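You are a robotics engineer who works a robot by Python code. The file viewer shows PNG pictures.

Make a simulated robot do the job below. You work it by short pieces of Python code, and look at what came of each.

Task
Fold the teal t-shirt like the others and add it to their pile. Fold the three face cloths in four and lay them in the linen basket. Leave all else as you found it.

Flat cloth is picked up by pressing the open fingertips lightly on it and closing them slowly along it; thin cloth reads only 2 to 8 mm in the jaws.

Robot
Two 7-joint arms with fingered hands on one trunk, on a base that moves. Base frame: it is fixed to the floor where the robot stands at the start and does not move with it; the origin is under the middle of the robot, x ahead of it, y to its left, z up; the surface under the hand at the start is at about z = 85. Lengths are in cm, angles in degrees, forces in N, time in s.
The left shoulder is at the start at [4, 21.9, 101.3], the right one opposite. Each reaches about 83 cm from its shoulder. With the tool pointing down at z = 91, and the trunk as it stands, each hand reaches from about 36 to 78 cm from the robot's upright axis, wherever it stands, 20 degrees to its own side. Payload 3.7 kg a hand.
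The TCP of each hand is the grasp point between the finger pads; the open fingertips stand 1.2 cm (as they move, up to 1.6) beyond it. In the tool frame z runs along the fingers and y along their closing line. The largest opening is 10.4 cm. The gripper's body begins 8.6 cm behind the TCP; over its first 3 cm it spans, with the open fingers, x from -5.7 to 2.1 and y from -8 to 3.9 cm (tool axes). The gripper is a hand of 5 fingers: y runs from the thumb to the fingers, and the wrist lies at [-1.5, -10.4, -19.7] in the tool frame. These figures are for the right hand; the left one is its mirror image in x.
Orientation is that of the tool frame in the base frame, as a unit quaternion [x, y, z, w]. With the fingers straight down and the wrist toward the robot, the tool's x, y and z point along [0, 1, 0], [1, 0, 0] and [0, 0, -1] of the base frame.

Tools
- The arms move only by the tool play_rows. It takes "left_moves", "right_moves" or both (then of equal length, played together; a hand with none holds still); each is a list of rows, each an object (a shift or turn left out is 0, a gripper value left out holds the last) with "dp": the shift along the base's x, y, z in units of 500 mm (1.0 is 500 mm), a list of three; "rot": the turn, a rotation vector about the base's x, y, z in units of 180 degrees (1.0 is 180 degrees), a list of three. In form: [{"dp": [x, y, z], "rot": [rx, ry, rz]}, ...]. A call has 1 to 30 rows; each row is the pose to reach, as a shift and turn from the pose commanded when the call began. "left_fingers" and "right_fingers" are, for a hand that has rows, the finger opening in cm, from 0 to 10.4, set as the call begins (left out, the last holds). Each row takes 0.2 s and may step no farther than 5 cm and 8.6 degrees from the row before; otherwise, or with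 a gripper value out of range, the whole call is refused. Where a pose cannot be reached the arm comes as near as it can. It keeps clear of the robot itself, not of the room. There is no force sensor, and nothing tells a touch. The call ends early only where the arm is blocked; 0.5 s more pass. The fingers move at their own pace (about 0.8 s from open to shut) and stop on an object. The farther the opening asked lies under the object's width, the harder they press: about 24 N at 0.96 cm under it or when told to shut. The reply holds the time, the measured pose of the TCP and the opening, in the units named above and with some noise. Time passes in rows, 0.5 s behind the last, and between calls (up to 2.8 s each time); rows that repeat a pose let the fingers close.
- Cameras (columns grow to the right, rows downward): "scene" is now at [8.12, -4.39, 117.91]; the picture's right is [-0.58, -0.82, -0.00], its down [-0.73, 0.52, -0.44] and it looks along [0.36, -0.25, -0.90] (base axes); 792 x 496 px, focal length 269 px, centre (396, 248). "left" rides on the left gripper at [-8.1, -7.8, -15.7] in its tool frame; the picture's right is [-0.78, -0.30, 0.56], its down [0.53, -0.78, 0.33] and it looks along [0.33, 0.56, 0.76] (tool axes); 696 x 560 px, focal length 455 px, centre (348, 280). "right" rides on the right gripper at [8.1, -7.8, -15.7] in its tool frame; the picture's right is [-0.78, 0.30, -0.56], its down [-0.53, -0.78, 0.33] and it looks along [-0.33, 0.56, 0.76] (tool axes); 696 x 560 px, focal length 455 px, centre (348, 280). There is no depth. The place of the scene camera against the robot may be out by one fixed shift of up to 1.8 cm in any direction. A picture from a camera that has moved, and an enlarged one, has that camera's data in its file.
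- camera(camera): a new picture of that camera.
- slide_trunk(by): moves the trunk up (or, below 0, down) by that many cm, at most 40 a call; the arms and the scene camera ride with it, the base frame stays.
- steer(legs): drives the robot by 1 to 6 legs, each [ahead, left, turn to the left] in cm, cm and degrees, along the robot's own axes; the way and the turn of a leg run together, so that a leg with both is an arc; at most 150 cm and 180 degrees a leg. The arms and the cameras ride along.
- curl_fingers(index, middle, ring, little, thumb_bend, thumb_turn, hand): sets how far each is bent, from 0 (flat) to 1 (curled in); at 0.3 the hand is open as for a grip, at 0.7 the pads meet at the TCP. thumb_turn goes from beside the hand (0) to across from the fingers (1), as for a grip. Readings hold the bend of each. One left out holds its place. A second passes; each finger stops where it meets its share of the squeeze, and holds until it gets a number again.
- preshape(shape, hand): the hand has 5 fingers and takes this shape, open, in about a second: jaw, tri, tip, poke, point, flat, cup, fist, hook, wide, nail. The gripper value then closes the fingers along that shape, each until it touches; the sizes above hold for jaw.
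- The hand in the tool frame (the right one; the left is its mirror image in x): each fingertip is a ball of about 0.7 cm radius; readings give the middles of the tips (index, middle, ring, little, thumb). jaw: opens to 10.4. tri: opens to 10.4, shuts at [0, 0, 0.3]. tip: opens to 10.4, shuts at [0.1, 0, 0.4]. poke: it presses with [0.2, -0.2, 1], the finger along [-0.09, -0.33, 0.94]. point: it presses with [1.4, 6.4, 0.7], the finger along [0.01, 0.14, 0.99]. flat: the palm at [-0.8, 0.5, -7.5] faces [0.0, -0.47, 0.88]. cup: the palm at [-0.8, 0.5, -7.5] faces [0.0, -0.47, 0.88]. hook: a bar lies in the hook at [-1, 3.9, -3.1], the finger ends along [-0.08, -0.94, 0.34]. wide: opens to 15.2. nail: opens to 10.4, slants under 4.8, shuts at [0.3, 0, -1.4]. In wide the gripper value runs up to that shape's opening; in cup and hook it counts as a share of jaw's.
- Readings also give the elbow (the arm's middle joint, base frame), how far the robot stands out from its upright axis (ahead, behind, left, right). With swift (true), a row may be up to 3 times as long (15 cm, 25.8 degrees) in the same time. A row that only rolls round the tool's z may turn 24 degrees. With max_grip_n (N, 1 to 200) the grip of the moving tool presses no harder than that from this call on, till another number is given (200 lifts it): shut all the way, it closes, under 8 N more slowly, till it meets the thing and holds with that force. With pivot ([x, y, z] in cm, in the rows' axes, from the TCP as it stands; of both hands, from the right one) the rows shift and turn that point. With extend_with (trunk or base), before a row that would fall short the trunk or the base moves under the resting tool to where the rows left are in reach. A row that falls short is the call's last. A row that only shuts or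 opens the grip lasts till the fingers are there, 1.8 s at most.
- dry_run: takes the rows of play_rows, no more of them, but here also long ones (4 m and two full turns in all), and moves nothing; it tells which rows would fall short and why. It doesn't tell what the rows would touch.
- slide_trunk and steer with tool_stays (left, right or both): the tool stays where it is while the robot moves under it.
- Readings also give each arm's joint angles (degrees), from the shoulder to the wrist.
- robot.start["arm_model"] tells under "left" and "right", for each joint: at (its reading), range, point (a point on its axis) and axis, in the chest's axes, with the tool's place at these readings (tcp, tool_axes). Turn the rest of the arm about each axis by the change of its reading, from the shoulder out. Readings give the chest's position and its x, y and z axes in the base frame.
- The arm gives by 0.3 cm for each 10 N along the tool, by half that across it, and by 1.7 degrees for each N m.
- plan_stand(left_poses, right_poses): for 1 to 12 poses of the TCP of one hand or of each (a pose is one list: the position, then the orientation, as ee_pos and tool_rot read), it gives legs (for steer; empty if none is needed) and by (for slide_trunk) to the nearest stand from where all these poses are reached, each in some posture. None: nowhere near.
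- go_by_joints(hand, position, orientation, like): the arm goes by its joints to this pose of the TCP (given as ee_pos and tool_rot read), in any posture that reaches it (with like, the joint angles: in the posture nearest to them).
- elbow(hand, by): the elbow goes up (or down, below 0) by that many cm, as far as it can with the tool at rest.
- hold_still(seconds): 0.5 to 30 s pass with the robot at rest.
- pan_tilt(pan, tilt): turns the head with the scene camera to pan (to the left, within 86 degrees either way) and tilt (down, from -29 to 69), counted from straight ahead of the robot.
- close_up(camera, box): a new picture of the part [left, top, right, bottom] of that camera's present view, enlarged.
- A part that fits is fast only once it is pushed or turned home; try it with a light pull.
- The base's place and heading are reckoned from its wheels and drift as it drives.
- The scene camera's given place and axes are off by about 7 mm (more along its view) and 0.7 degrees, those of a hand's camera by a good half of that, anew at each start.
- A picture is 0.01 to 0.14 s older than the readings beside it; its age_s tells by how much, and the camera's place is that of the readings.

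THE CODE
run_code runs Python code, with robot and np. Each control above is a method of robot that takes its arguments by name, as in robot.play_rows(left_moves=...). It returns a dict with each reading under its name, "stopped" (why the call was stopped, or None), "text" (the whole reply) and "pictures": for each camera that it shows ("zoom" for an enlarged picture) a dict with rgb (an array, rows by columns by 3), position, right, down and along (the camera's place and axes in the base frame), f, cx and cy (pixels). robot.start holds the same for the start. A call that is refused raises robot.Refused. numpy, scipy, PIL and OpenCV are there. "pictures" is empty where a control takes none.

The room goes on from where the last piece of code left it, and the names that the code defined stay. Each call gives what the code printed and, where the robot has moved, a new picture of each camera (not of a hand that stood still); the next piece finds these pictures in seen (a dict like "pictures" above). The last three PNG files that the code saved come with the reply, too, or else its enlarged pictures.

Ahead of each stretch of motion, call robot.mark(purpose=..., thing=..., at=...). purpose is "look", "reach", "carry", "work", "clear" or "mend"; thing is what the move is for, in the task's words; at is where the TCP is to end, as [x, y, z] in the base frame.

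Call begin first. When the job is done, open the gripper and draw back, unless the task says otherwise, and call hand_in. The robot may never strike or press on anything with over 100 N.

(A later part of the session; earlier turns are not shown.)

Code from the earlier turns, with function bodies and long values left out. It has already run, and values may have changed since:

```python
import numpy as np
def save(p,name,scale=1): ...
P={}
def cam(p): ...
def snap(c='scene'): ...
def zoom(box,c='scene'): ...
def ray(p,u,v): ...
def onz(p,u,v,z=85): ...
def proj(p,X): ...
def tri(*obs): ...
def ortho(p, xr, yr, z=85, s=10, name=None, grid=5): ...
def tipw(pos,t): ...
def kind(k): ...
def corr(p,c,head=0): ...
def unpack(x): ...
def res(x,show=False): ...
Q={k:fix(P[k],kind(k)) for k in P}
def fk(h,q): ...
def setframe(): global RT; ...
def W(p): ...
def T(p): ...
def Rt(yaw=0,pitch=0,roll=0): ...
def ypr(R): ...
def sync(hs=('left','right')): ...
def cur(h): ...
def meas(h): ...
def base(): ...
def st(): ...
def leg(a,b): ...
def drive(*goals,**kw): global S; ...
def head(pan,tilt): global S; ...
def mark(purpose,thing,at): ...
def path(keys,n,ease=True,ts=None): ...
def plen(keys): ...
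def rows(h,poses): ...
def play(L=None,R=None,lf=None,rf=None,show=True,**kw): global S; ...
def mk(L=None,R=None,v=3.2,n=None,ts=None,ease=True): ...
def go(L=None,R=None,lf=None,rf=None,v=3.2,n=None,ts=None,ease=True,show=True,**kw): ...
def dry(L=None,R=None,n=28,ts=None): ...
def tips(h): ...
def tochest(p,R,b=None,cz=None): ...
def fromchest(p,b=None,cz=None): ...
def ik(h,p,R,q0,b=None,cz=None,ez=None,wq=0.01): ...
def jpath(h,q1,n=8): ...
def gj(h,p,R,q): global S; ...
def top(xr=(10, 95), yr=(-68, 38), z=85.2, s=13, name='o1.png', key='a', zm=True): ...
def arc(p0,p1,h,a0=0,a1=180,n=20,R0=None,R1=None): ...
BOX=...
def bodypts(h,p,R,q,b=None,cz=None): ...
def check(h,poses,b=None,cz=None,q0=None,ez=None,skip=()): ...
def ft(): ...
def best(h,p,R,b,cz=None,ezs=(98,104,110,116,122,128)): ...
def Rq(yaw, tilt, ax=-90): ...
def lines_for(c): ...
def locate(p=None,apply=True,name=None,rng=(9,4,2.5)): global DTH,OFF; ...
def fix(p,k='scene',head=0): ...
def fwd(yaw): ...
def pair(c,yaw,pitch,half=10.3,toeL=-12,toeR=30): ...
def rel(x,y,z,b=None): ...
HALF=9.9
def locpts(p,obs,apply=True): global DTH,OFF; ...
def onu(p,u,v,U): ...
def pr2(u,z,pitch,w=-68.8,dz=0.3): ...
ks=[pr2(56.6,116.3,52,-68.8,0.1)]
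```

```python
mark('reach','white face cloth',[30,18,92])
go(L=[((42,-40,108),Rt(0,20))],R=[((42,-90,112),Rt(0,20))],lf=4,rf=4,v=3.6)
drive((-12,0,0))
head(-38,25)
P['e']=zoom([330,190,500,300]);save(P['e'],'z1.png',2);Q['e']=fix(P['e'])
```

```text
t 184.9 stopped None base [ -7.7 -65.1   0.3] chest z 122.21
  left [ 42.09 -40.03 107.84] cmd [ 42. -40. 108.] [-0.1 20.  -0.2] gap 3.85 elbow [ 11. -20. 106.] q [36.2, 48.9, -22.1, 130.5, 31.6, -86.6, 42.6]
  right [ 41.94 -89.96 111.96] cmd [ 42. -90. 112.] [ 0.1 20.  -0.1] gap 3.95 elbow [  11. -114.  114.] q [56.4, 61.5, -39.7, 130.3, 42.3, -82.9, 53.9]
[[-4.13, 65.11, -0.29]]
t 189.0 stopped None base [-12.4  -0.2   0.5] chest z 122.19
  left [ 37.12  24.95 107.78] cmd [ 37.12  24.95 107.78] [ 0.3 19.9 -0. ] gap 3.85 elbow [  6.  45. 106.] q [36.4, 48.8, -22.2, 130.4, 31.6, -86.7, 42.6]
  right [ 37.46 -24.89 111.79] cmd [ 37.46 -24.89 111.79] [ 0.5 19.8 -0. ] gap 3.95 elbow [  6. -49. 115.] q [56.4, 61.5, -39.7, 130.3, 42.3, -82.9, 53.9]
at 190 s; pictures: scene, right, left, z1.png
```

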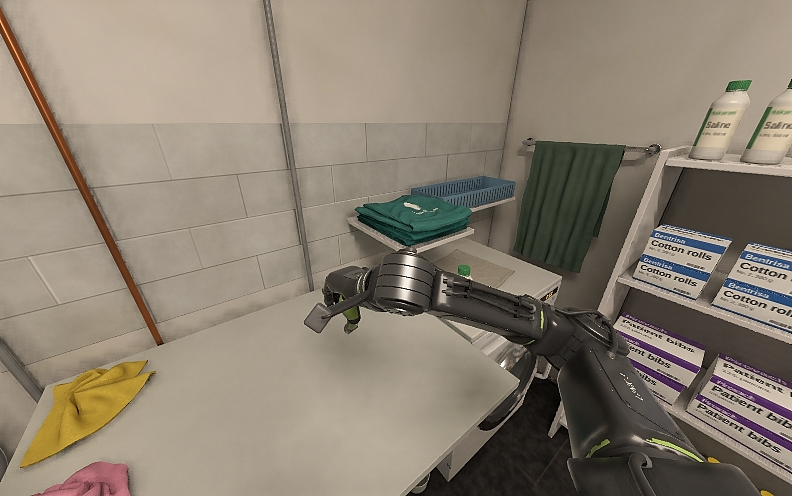

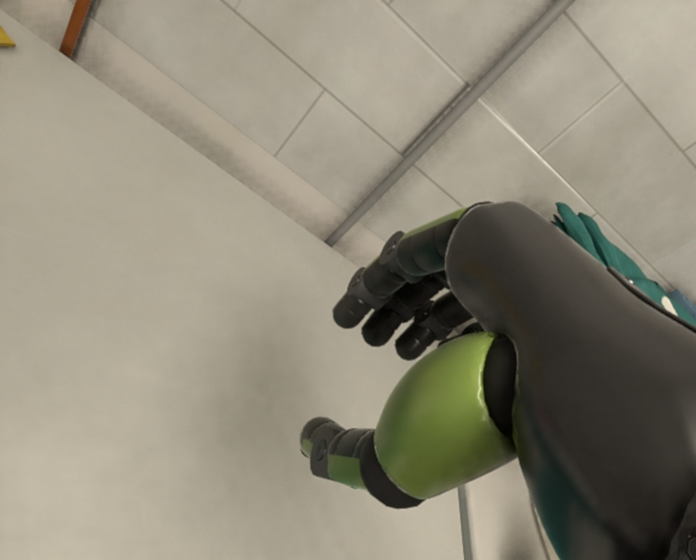

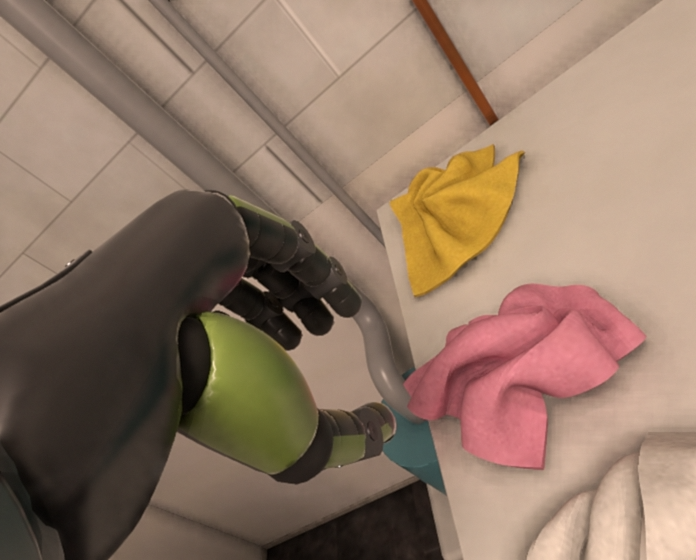

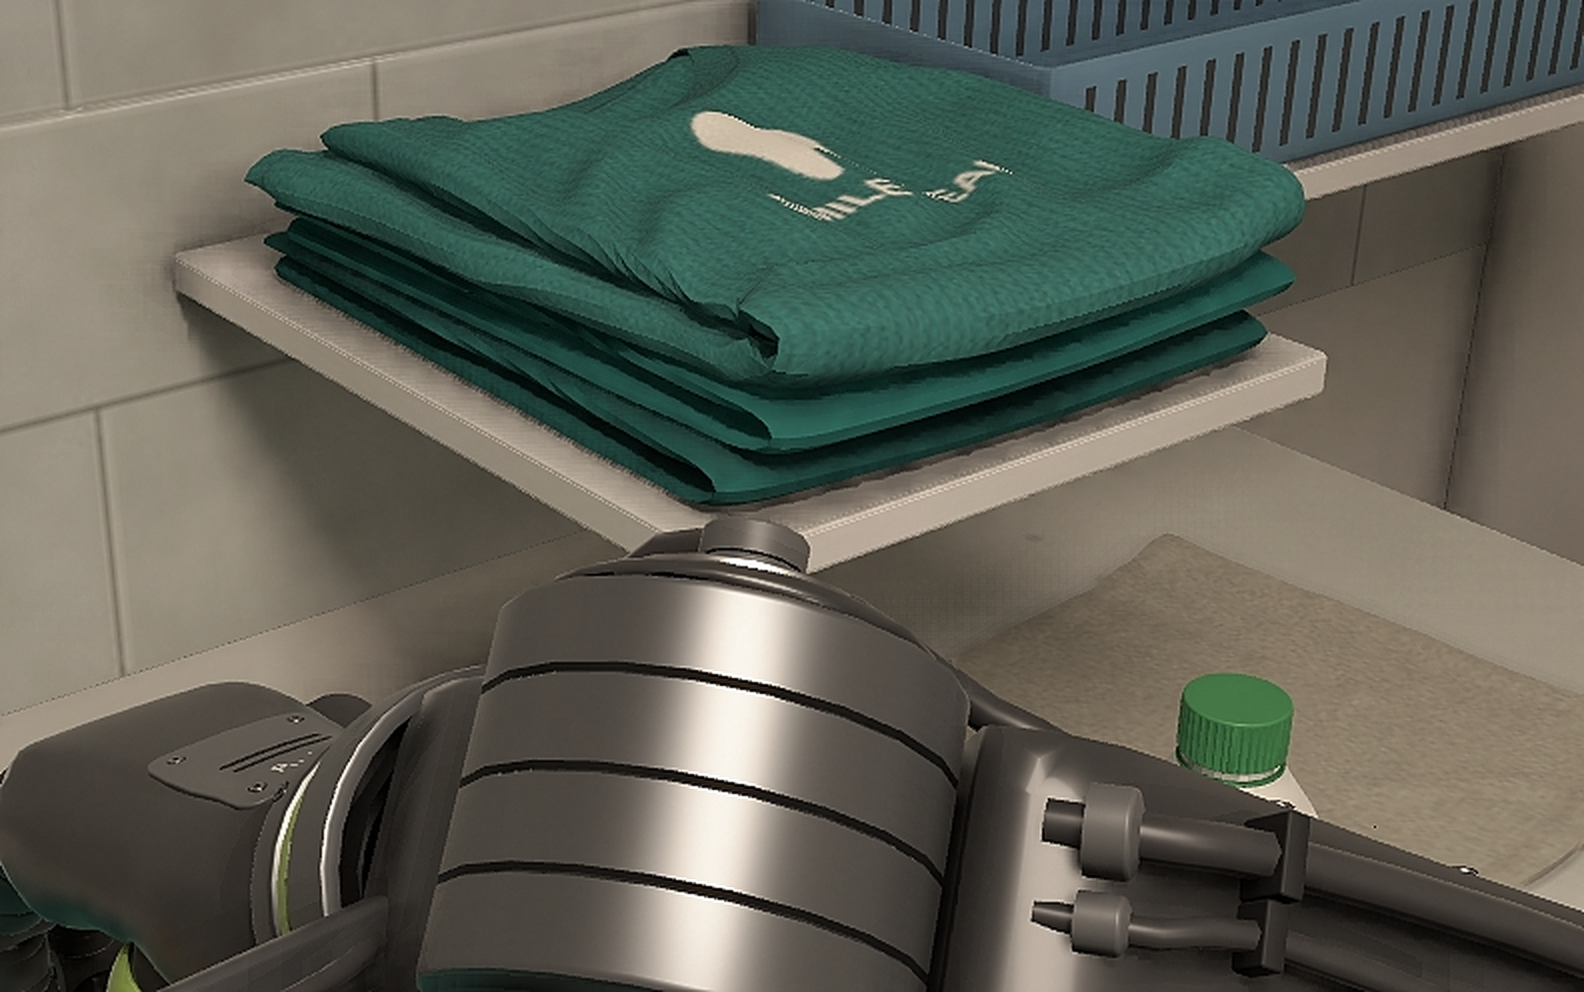

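```python
head(12,52)
locate(name='loc.png')
q=fix(snap())
def zat(X,r=14,c='scene'):
    q=fix(snap(c),c);u,v=proj(q,X);d=(np.array(X)-q['position'])@q['along'];k=r*q['f']/d;Wd,Hd=(792,496) if c=='scene' else (696,560)
    p=zoom([max(0,int(u-k)),max(0,int(v-k*.7)),min(Wd,int(u+k)),min(Hd,int(v+k*.7))],c);return p,fix(p,c)
P['w'],Q['w']=zat((33,22,86),16);save(P['w'],'z1.png',2)
P['p'],Q['p']=zat((62,23,86),24);save(P['p'],'z2.png',2)
```

```text
shift [ 0.09 -1.1  -0.2 ] inliers [(0, 75, -0.5), (1, 45, -0.52), (2, 60, 0.48), (3, 87, 0.01), (4, 1, 0.25), (5, 29, 0.23)]
base now [-12.6   0.7   0.7]
at 192 s; pictures: scene, loc.png, z1.png, z2.png
```

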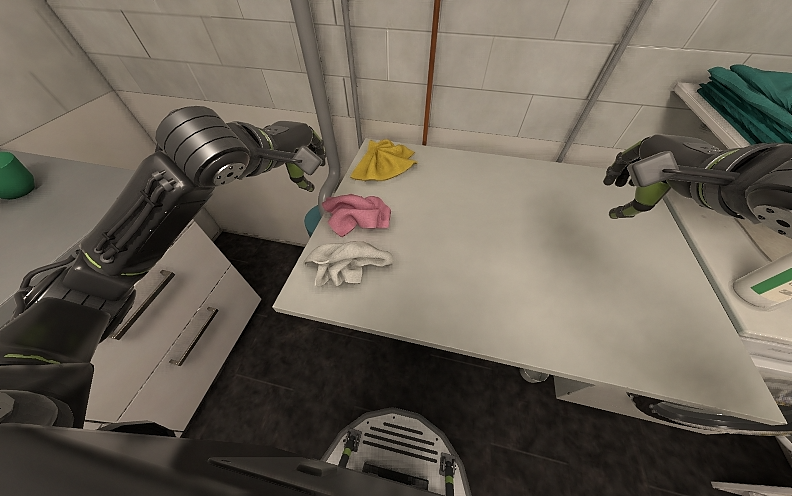

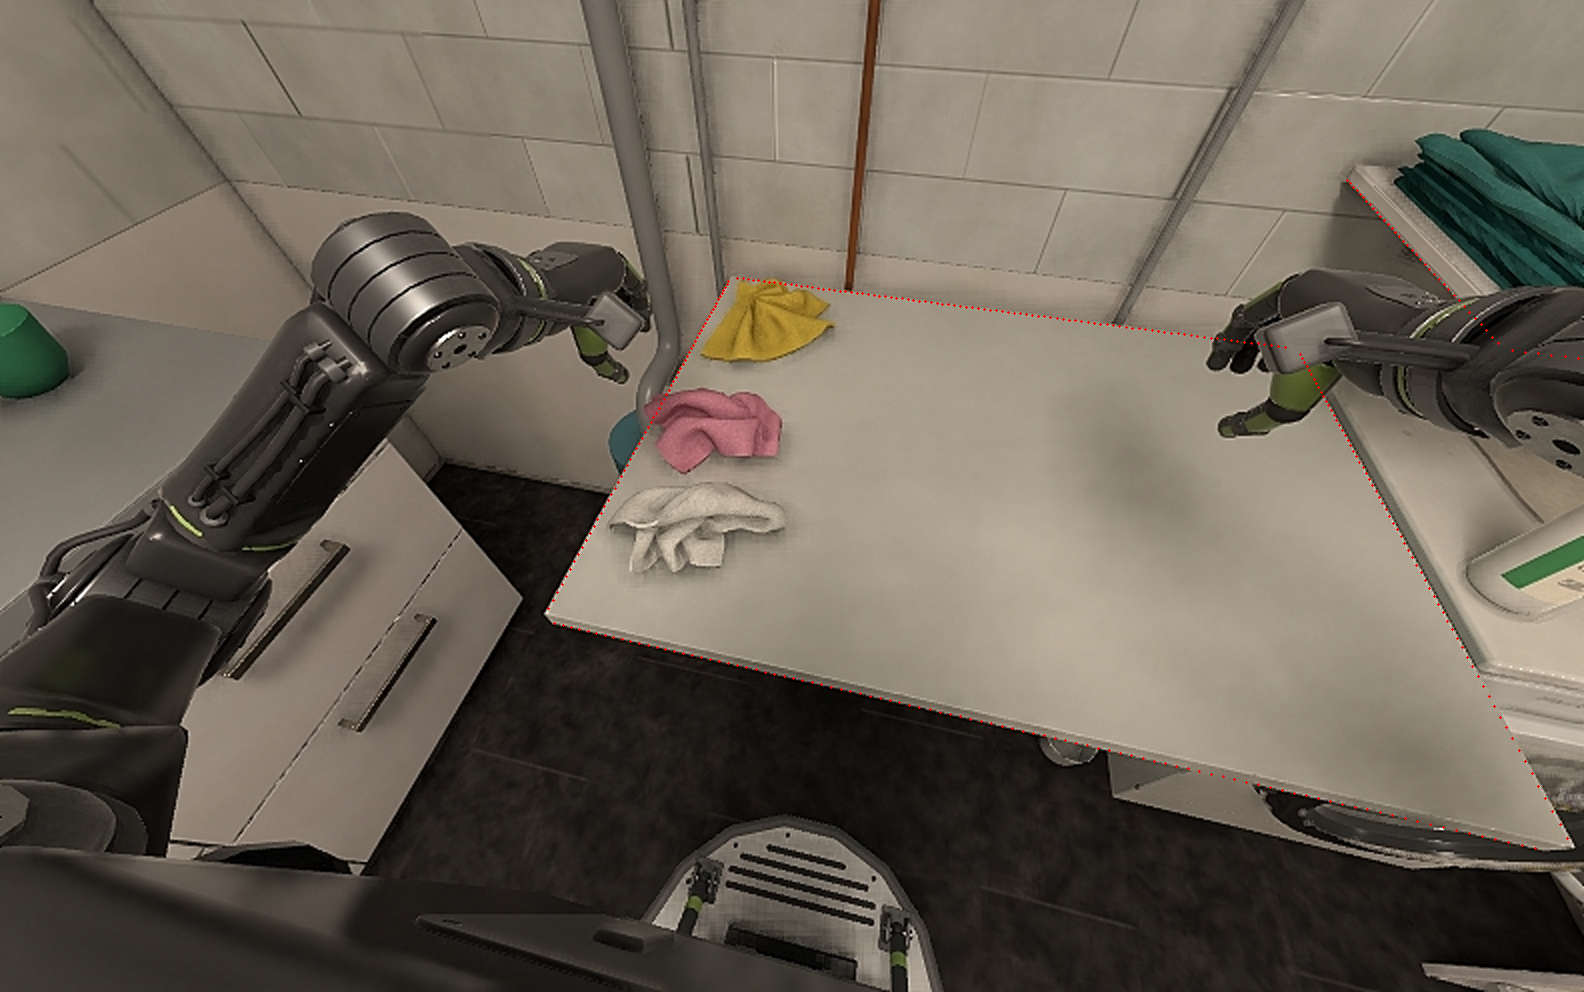

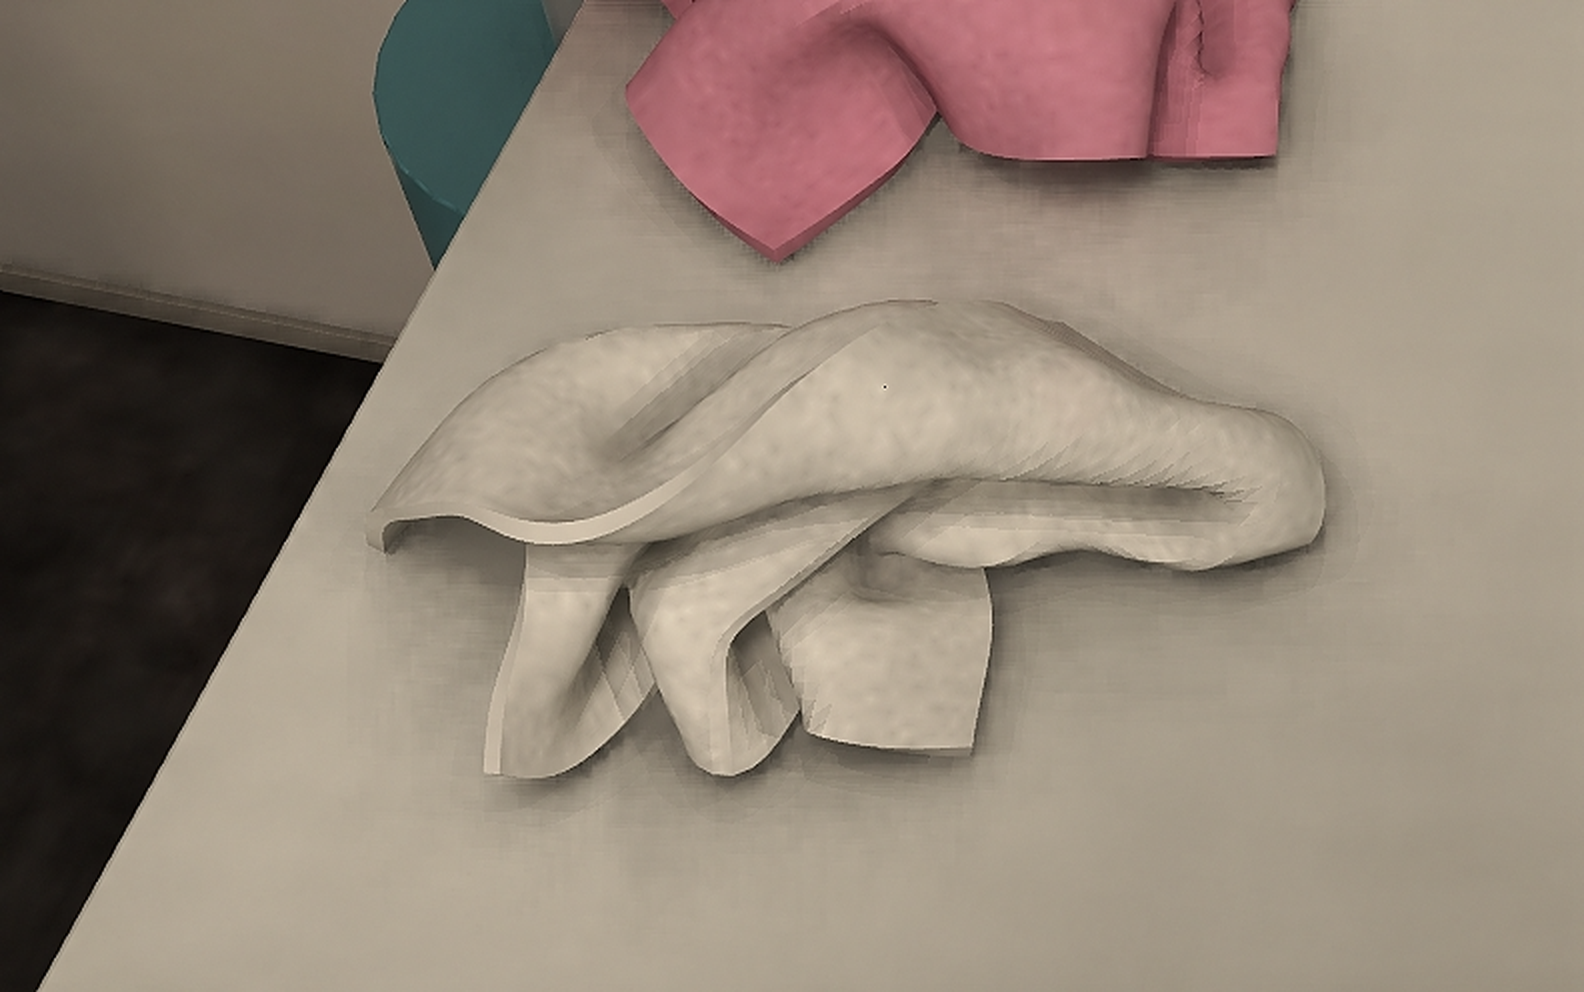

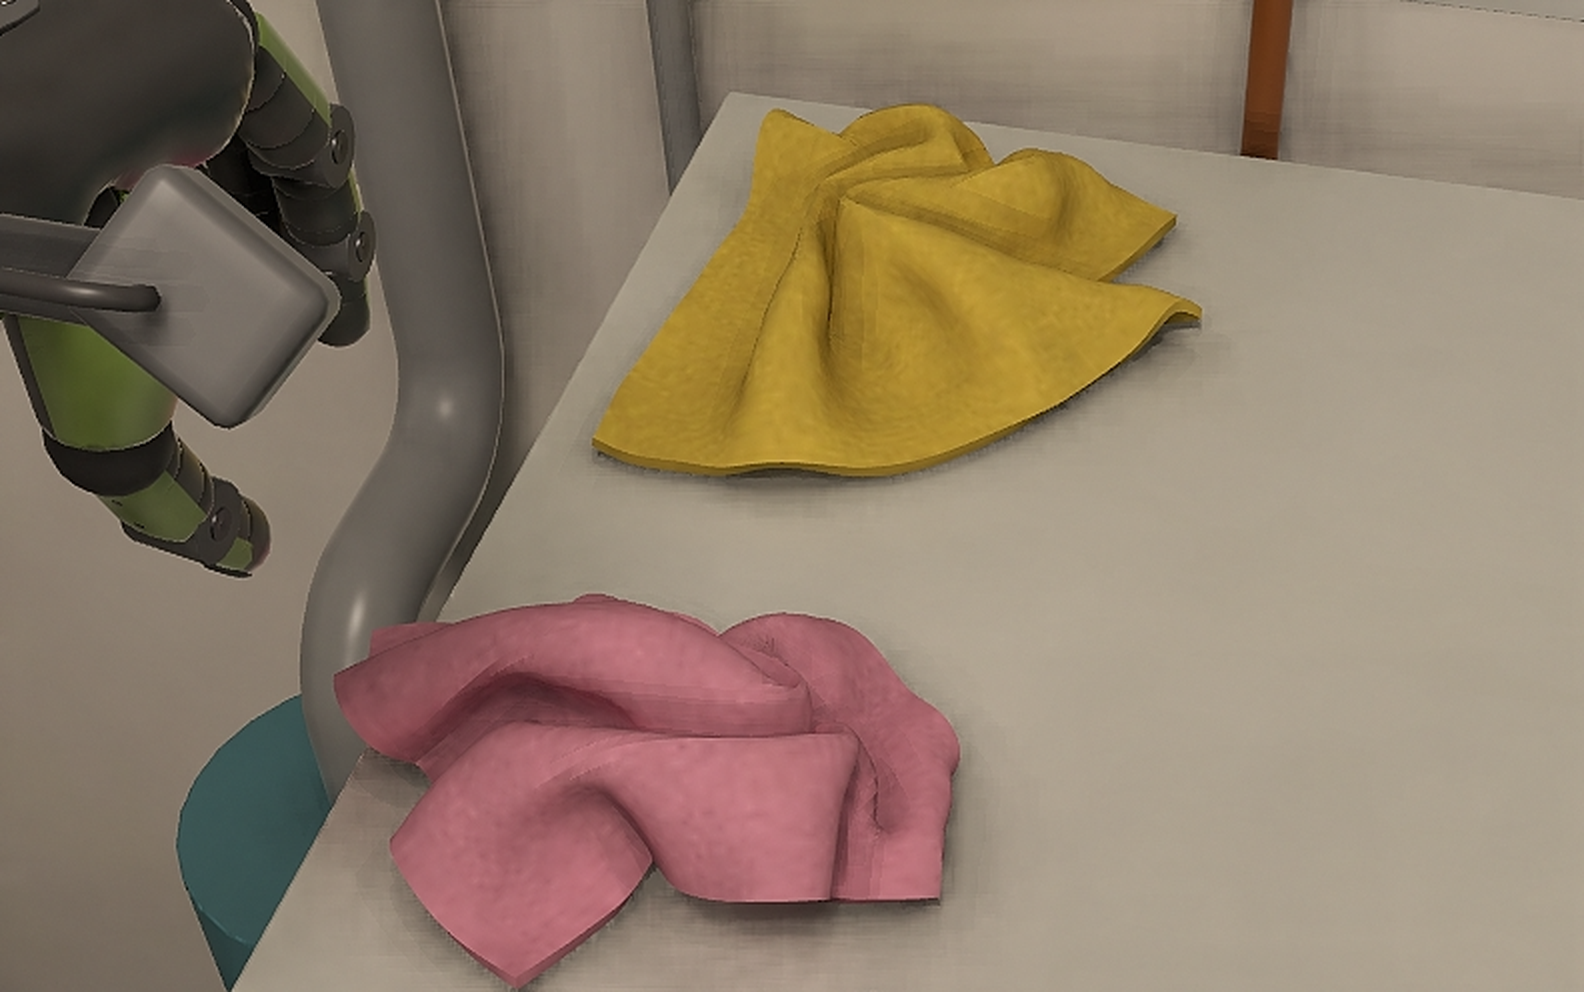

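```python
for n,a,b in(('A',(487,773),(622,736)),('B',(972,752),(892,636)),('C',(385,550),(548,610)),('loop',(722,774),(762,688)),('pinkF',(777,258),(738,382)),('pinkR',(1277,155),(990,261))):
    print(n,tri((Q['w'],a[0]/2,a[1]/2),(Q['z5a'],b[0]/2,b[1]/2)),onz(Q['w'],a[0]/2,a[1]/2,85.3))
ql=fix(snap('left'),'left');pl,qlz=zat((46,22,86),14,'left');save(pl,'z2.png',1.5)
print('pinkF',tri((Q['w'],777/2,255/2),(ql,543,466)),'pinkR',tri((Q['w'],1277/2,155/2),(ql,646,339)))
for n,a in(('yNL',(595,440)),('yR',(1200,315)),('yR2',(1176,214)),('yFL',(775,110))): print(n,onz(Q['p'],a[0]/2,a[1]/2,85.4))
ortho(Q['z5a'],(20,60),(5,40),z=86,s=24,name='o1.png');
```

```text
A (array([24.4, 25.7, 87.1]), [0.07, 0.07]) [25.2 26.4 85.3]
B (array([28. , 16.5, 85.5]), [0.08, 0.08]) [28.1 16.5 85.3]
C (array([30.3, 31.3, 85. ]), [0.07, 0.07]) [30.1 31.  85.3]
loop (array([26.4, 21.6, 85.3]), [0.03, 0.03]) [26.3 21.5 85.3]
pinkF (array([40.7, 25.6, 84.7]), [0.08, 0.08]) [40.2 25.3 85.3]
pinkR (array([46. , 14.2, 85.7]), [0.1, 0.1]) [46.2 14.2 85.3]
pinkF (array([40.8, 25.4, 84.9]), [0.15, 0.15]) pinkR (array([46.2, 14.2, 85.3]), [0.01, 0.01])
yNL [64.4 31.2 85.4]
yR [76.4 11.8 85.4]
yR2 [82.6 13.8 85.4]
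yFL [86.2 31.  85.4]
at 192 s; pictures: z2.png, o1.png
```

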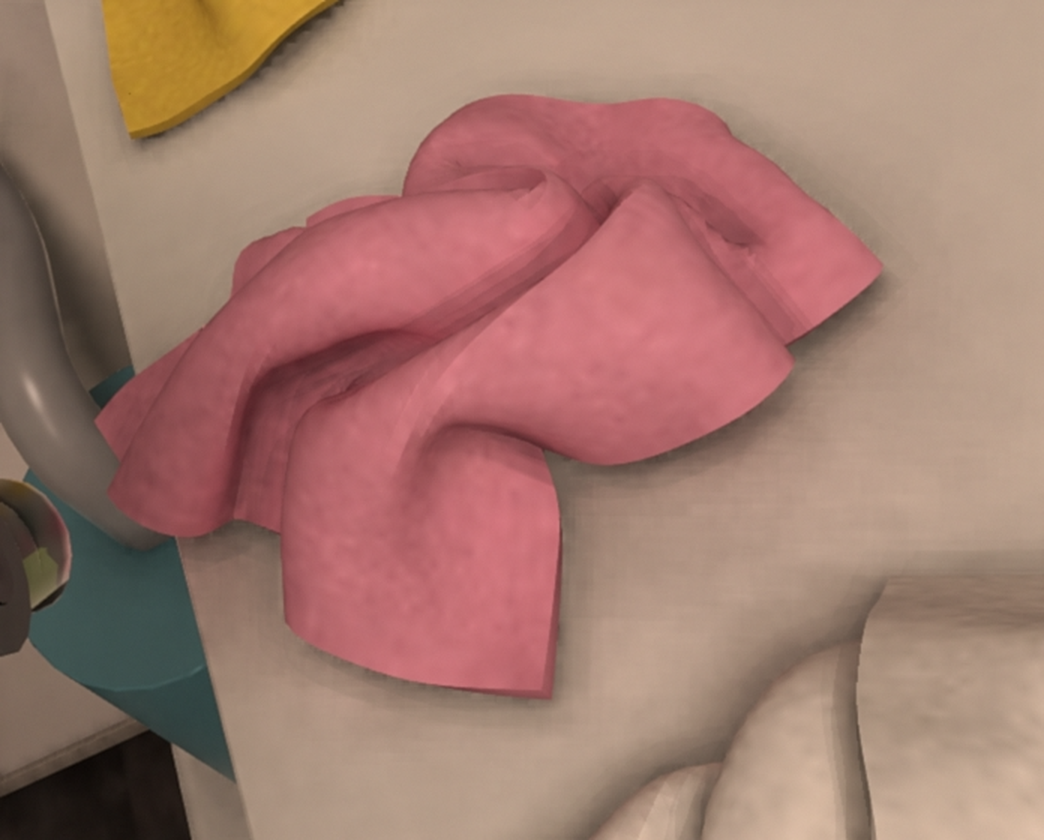

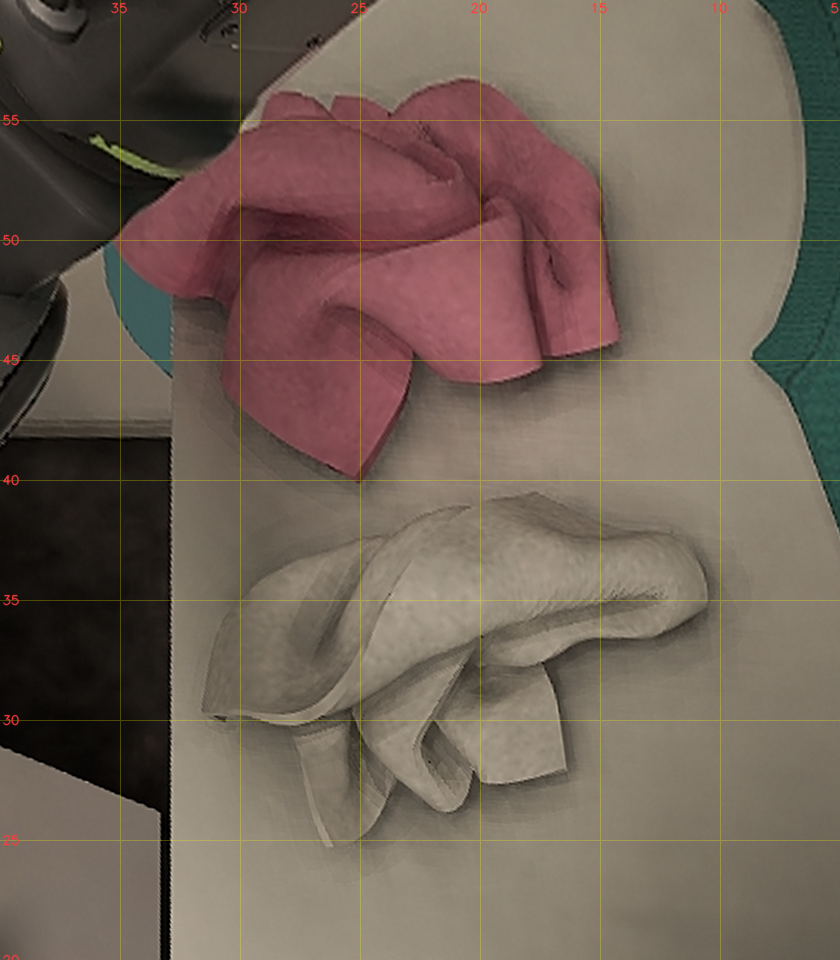

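```python
mark('reach','white face cloth, right front corner',[29,18.5,86.3])
drive((-17,10,0))
head(0,54)
locate()
YR=15
Lk=[((30,44,100),Rt(0,10))];Rk=[((30,5,100),Rt(8,10)),((28.8,17.5,90.5),Rt(YR,5))]
check('right',Rk+[((29,18.5,86.3),Rt(YR,5))]);dry(L=Lk,R=Rk)
```

```text
[[-4.36, 9.31, -0.69]]
t 193.8 stopped None base [-17.1   9.9   0.3] chest z 122.18
  left [ 32.61  34.81 107.86] cmd [ 32.61  34.81 107.86] [-0.2 20.  -0.1] gap 3.85 elbow [  1.  55. 106.] q [36.4, 48.9, -22.2, 130.4, 31.6, -86.7, 42.5]
  right [ 32.39 -15.15 111.95] cmd [ 32.39 -15.15 111.95] [ 0.1 20.  -0.2] gap 3.95 elbow [  2. -39. 115.] q [56.4, 61.5, -39.7, 130.3, 42.3, -82.9, 53.8]
shift [-0.06 -0.09 -0.08] inliers [(0, 62, -0.25), (1, 48, -0.49), (2, 64, 0.26), (3, 91, 0.01), (4, 3, 1.25), (5, 29, 0.01)]
base now [-17.1   9.8   0.4]
right [ 30   5 100] [ 8. 10.  0.] q [55, 28, -62, 123, 23, -95, 63] err 0.0 lim 20 el [11, -25, 107] (np.float64(16.8), 'elbow', 'table')
right [28.8 17.5 90.5] [15.  5.  0.] q [51, 10, -73, 102, 15, -86, 64] err 0.0 lim 29 el [12, -15, 103] (np.float64(12.3), 'thumbbase', 'table')
right [29.  18.5 86.3] [15.  5.  0.] q [48, 8, -76, 96, 11, -81, 65] err 0.0 lim 31 el [11, -14, 102] (np.float64(8.1), 'thumbbase', 'table')
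every row is in reach
left fingertips at the last pose, as now bent (base frame): [[25.0, 47.8, 100.1], [24.7, 49.5, 100.1], [24.4, 51.2, 100.5], [24.2, 52.6, 101.8], [19.5, 47.6, 99.2]]
right fingertips at the last pose, as now bent (base frame): [[27.3, 23.2, 90.3], [28.0, 21.7, 90.3], [28.7, 20.1, 90.7], [29.4, 18.9, 91.9], [22.5, 20.5, 89.9]]
at 195 s; pictures: scene, right, left
```

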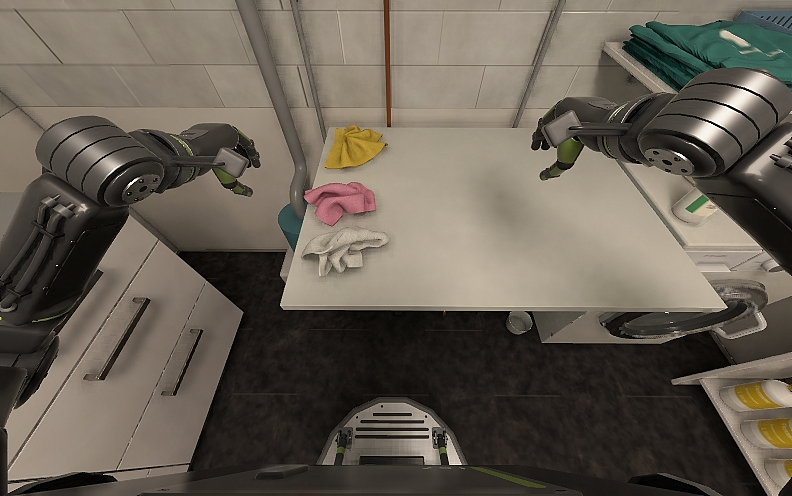

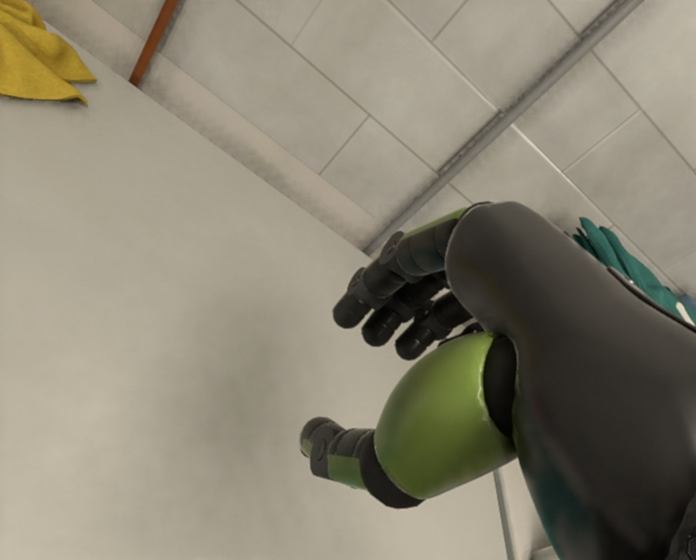

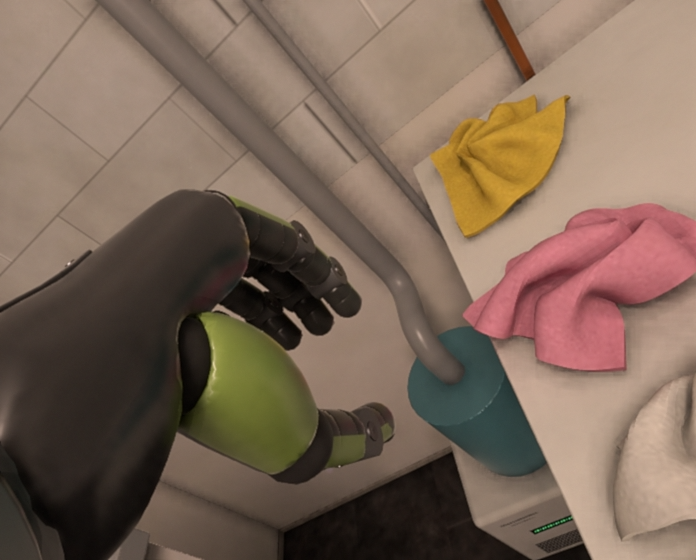

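```python
import inspect
st()
top((15,90),(-30,45),85.5,12)
```

```text
t 194.9 stopped None base [-17.1   9.8   0.4] chest z 122.3
  left [ 32.48  34.63 107.92] cmd [ 32.57  34.88 107.86] [-0.3 20.  -0.1] gap 3.85 elbow [  1.  55. 106.] q [36.4, 48.9, -22.2, 130.4, 31.6, -86.7, 42.6]
  right [ 32.33 -15.27 111.82] cmd [ 32.43 -15.08 111.95] [ 0.2 19.9 -0.1] gap 3.95 elbow [  2. -39. 115.] q [56.4, 61.5, -39.7, 130.3, 42.3, -82.9, 53.9]
at 195 s; pictures: o1.png
```

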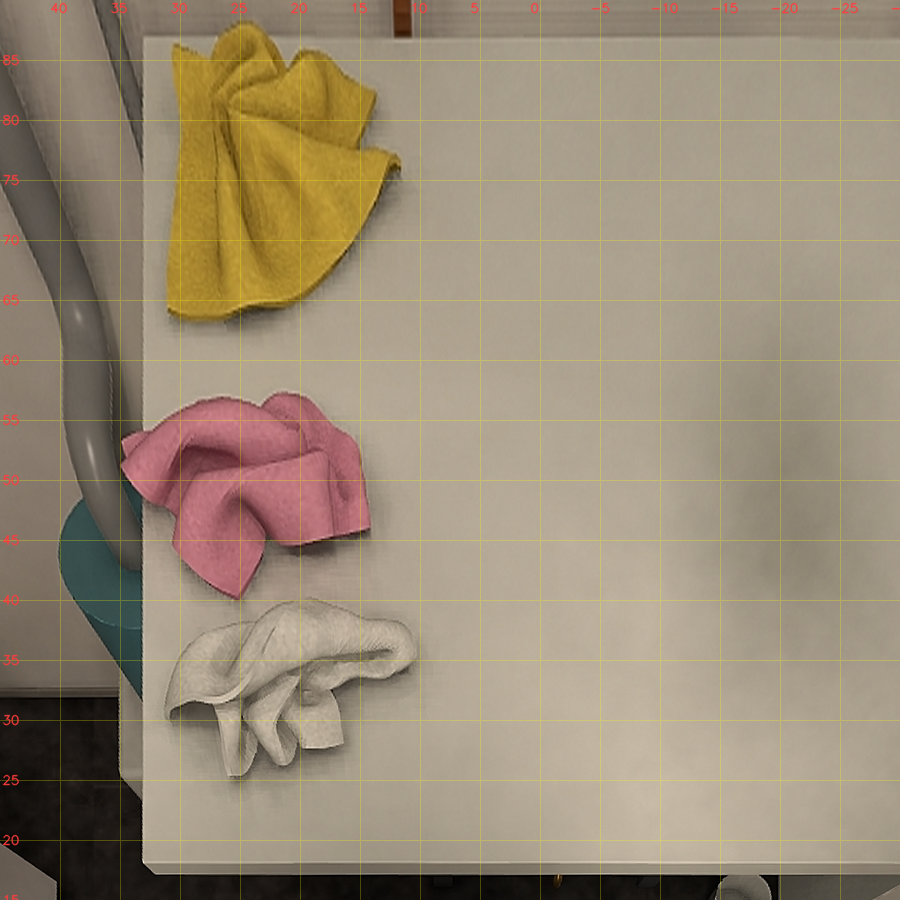

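```python
p,q=zat((32,21,86),r=16);save(p,'z1.png')
pl=snap('left');save(pl,'l1.png')
print(BOX)
```

```text
{'shelf': ([54, -84.2, 108], [92, -53.3, 109.7]), 'pile': ([54.5, -83, 109.6], [90, -55, 113.3]), 'bshelf': ([70, -138, 108], [92, -85, 110]), 'wall': ([92, -200, 0], [100, 100, 250]), 'bottle': ([41, -76, 85], [51.5, -66, 102]), 'rack': ([-76, -155, 0], [20, -120.5, 165]), 'table': ([18.3, -61.6, 82], [87.5, 33.4, 85]), 'washer': ([34, -125, 0], [90, -63.5, 85]), 'pipe1': ([87, -36.5, 80], [92, -32.5, 200]), 'pipe2': ([86, 9, 80], [92, 13, 200]), 'bfront': ([71.3, -137.3, 110], [72, -85.8, 117.1]), 'bleft': ([71.3, -86.4, 110], [91.4, -85.8, 117.1]), 'bright': ([71.3, -137.4, 110], [91.4, -136.8, 117.1]), 'bback': ([90.7, -137.3, 110], [91.4, -85.8, 117.1]), 'towel': ([25, -160, 80], [80, -149, 138])}
at 195 s; pictures: z1.png, l1.png
```

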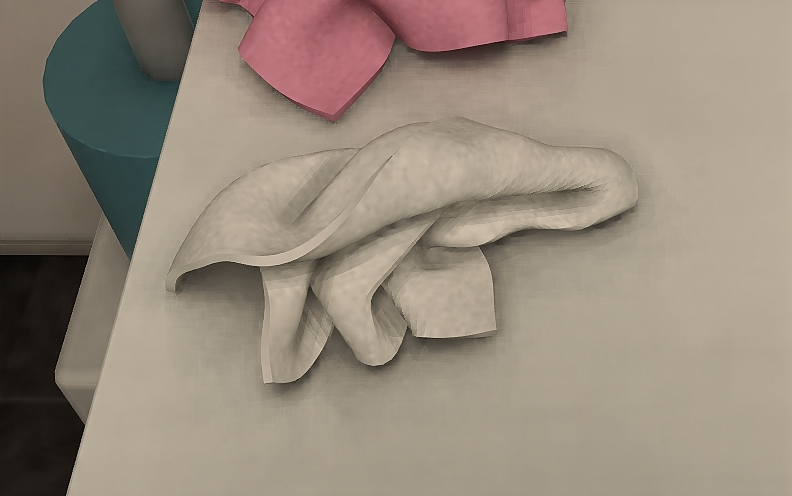

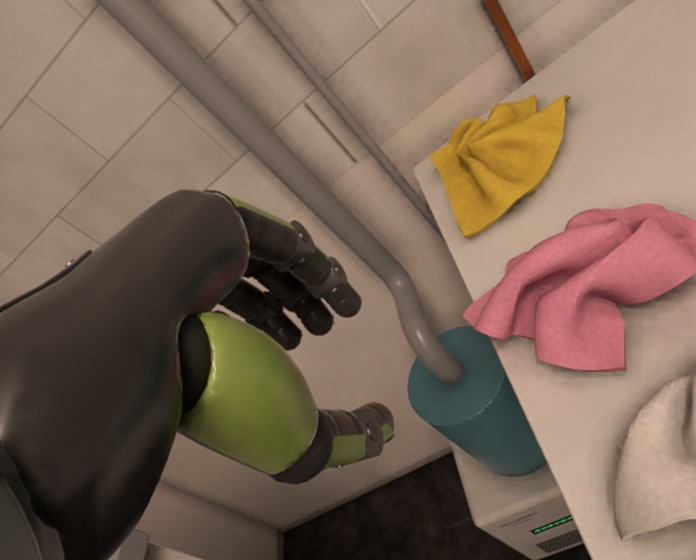

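```python
BOX['pile']=([54.5,-83,109.6],[90,-53.5,117])
mark('reach','white face cloth',(28.9,18,86))
YR=15; Lk=[((30,44,100),Rt(0,10))]; Rk=[((30,5,100),Rt(8,10)),((28.8,17.5,90.5),Rt(YR,5))]
go(L=Lk,R=Rk,rf=2.8)
ft()
p,q=zat((30,19,86),r=14);save(p,'z1.png')
```

```text
t 198.8 stopped None base [-17.1   9.8   0.4] chest z 122.31
  left [30.09 43.89 99.93] cmd [ 30.  44. 100.] [ 0.3 10.3 -0.3] gap 3.85 elbow [ -8.  60. 109.] q [14.1, 63.5, -9.4, 123.7, 43.8, -69.8, 36.5]
  right [28.84 17.08 90.43] cmd [28.8 17.5 90.5] [15.   4.9 -0.2] gap 2.84 elbow [ 12. -15. 103.] q [50.8, 10.2, -73.1, 103.4, 14.9, -86.8, 63.2]
   left 3.85 [[-0.58, 2.71, 0.43], [1.08, 2.72, 0.42], [0.08, -2.8, 0.25]] [[32.83, 43.32, 99.99], [32.83, 44.98, 100.0], [27.38, 43.95, 99.18]]
   right 2.84 [[0.6, 2.12, 0.37], [-1.16, 2.08, 0.34], [-0.05, -2.22, 0.36]] [[30.75, 18.22, 90.24], [31.17, 16.51, 90.27], [26.75, 16.47, 89.88]]
at 199 s; pictures: scene, right, left, z1.png
```

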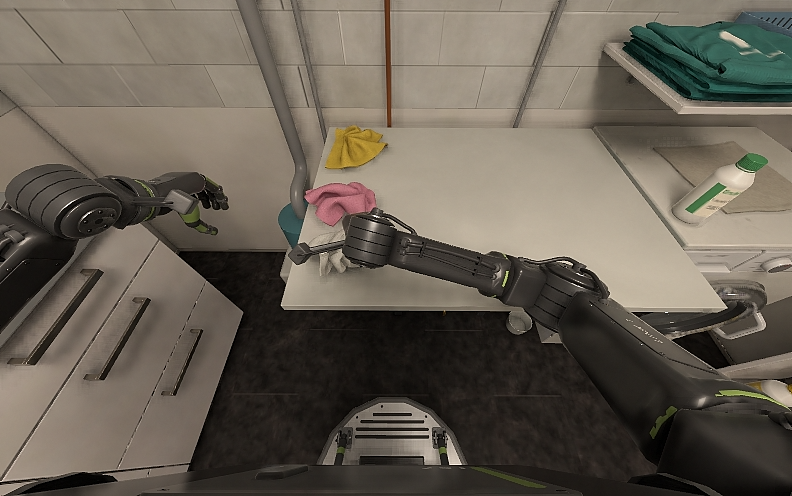

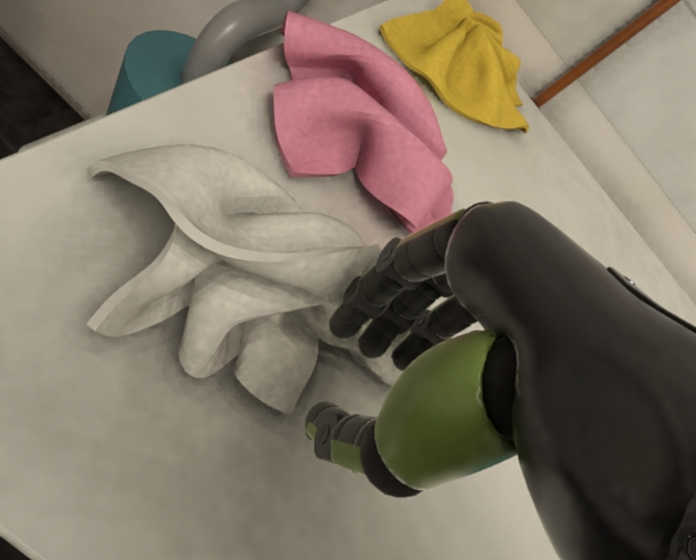

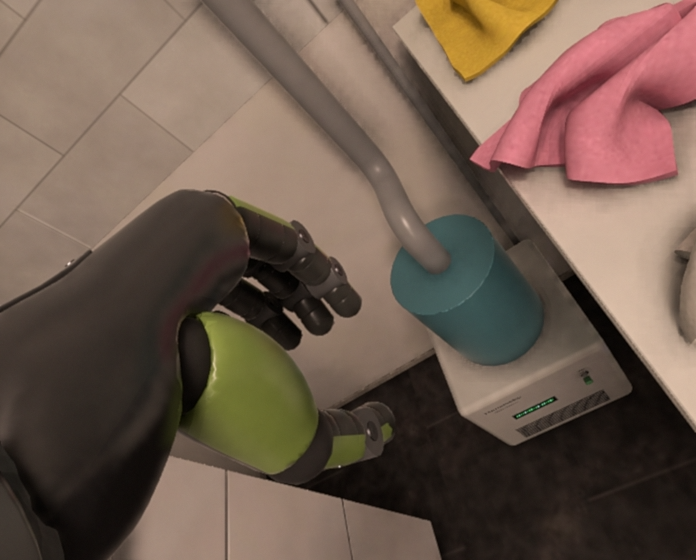

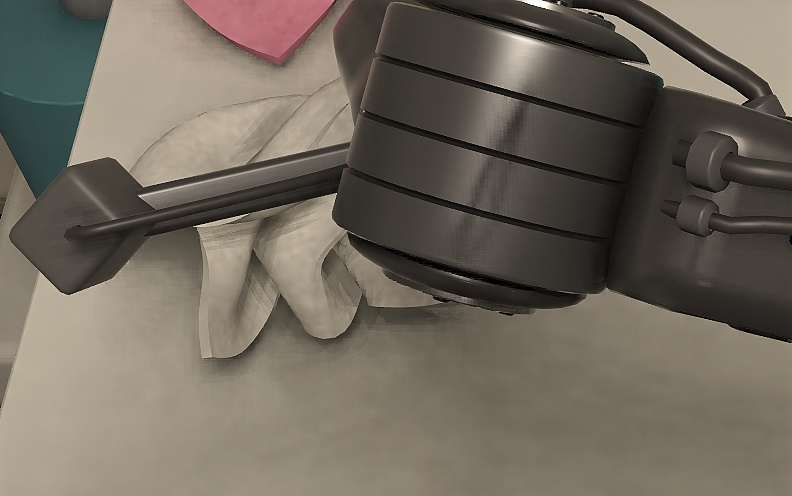

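```python
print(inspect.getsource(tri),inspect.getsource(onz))
qr=fix(seen['right'],'right')
qa=Q['a']
print(onz(qr,292,413,85.4),onz(qr,90,327,87.1))
ortho(qr,(20,42),(8,34),z=85.4,s=30,name='o1.png',grid=2)
p,q=zat((29,19,86),r=8,c='right');save(p,'z1.png')
```

```text
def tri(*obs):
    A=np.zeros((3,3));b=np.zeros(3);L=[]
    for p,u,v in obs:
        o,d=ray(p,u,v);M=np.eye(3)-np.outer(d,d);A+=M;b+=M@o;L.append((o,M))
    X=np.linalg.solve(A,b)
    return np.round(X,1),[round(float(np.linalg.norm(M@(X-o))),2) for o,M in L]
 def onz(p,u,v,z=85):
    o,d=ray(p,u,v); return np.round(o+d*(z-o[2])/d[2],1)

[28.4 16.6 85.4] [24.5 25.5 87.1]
at 199 s; pictures: o1.png, z1.png
```

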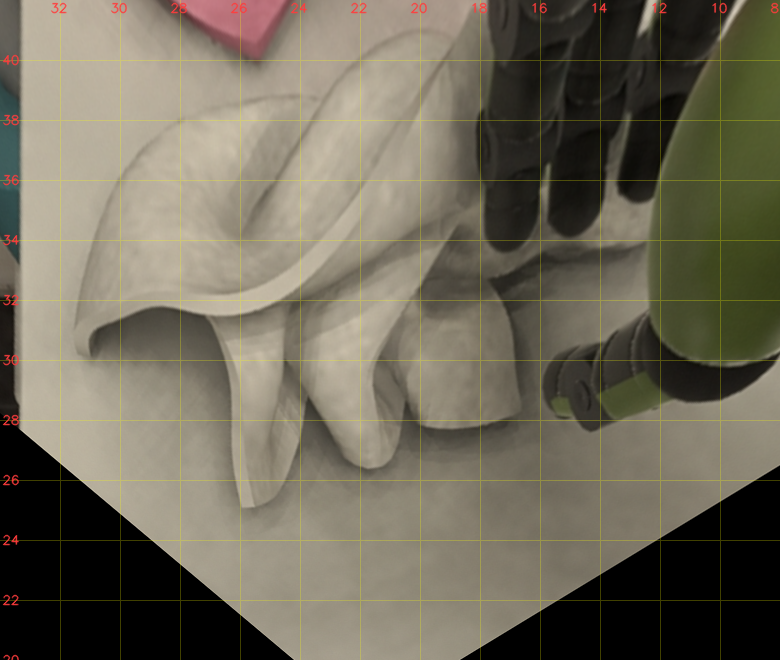

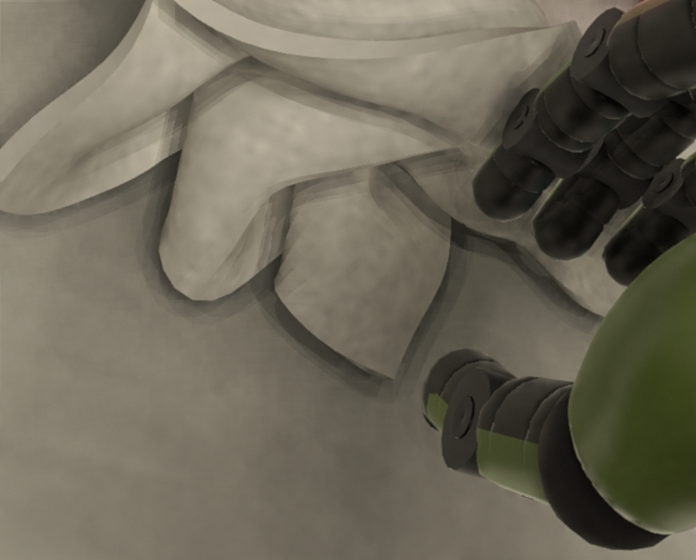

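```python
go(R=[((28.9,18.3,87.6),Rt(YR,5)),((28.9,18.3,86.05),Rt(YR,5))],n=6)
ft()
mark('work','white face cloth',(28.9,18.3,86.05))
go(R=[((28.9,18.3,86.1),Rt(YR,4))],rf=0,max_grip_n=7.5,n=7,ease=False)
ft()
p,q=zat(meas('right')[0],r=8,c='right');save(p,'z1.png')
```

```text
t 200.4 stopped None base [-17.1   9.8   0.4] chest z 122.26
  left [29.81 43.97 99.9 ] cmd [ 30.  44. 100.] [ 0.3 10.2 -0.2] gap 3.85 elbow [ -8.  60. 109.] q [14.4, 63.5, -9.4, 123.6, 44.0, -69.9, 36.4]
  right [28.87 18.19 86.52] cmd [28.9  18.3  86.05] [15.2  5.4  0.1] gap 2.85 elbow [ 11. -15. 101.] q [48.3, 9.1, -76.2, 97.9, 11.4, -80.8, 65.1]
   left 3.85 [[-0.58, 2.71, 0.43], [1.08, 2.72, 0.42], [0.08, -2.8, 0.25]] [[32.56, 43.41, 99.96], [32.56, 45.07, 99.97], [27.1, 44.04, 99.16]]
   right 2.85 [[0.54, 2.02, 0.44], [-1.16, 2.08, 0.34], [-0.05, -2.22, 0.36]] [[30.71, 19.25, 86.27], [31.2, 17.63, 86.38], [26.78, 17.58, 85.95]]
t 202.2 stopped None base [-17.1   9.8   0.4] chest z 122.23
  left [30.03 43.94 99.99] cmd [ 30.  44. 100.] [ 0.3 10.3 -0.3] gap 3.85 elbow [ -8.  60. 109.] q [14.5, 63.4, -9.5, 123.5, 44.0, -69.9, 36.4]
  right [28.99 18.09 86.52] cmd [28.9 18.3 86.1] [15.   4.4  0.1] gap 0.0 elbow [ 11. -15. 102.] q [48.6, 8.9, -75.7, 97.6, 12.4, -81.4, 64.6]
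   left 3.85 [[-0.58, 2.71, 0.43], [1.08, 2.72, 0.42], [0.08, -2.8, 0.25]] [[32.78, 43.37, 100.05], [32.78, 45.03, 100.06], [27.32, 44.0, 99.24]]
   right 0.0 [[0.56, 0.84, 0.42], [-1.09, 0.66, 0.52], [-0.15, -0.85, 0.42]] [[29.69, 18.86, 86.17], [29.95, 17.22, 86.05], [28.25, 17.74, 86.04]]
at 202 s; pictures: scene, right, z1.png
```

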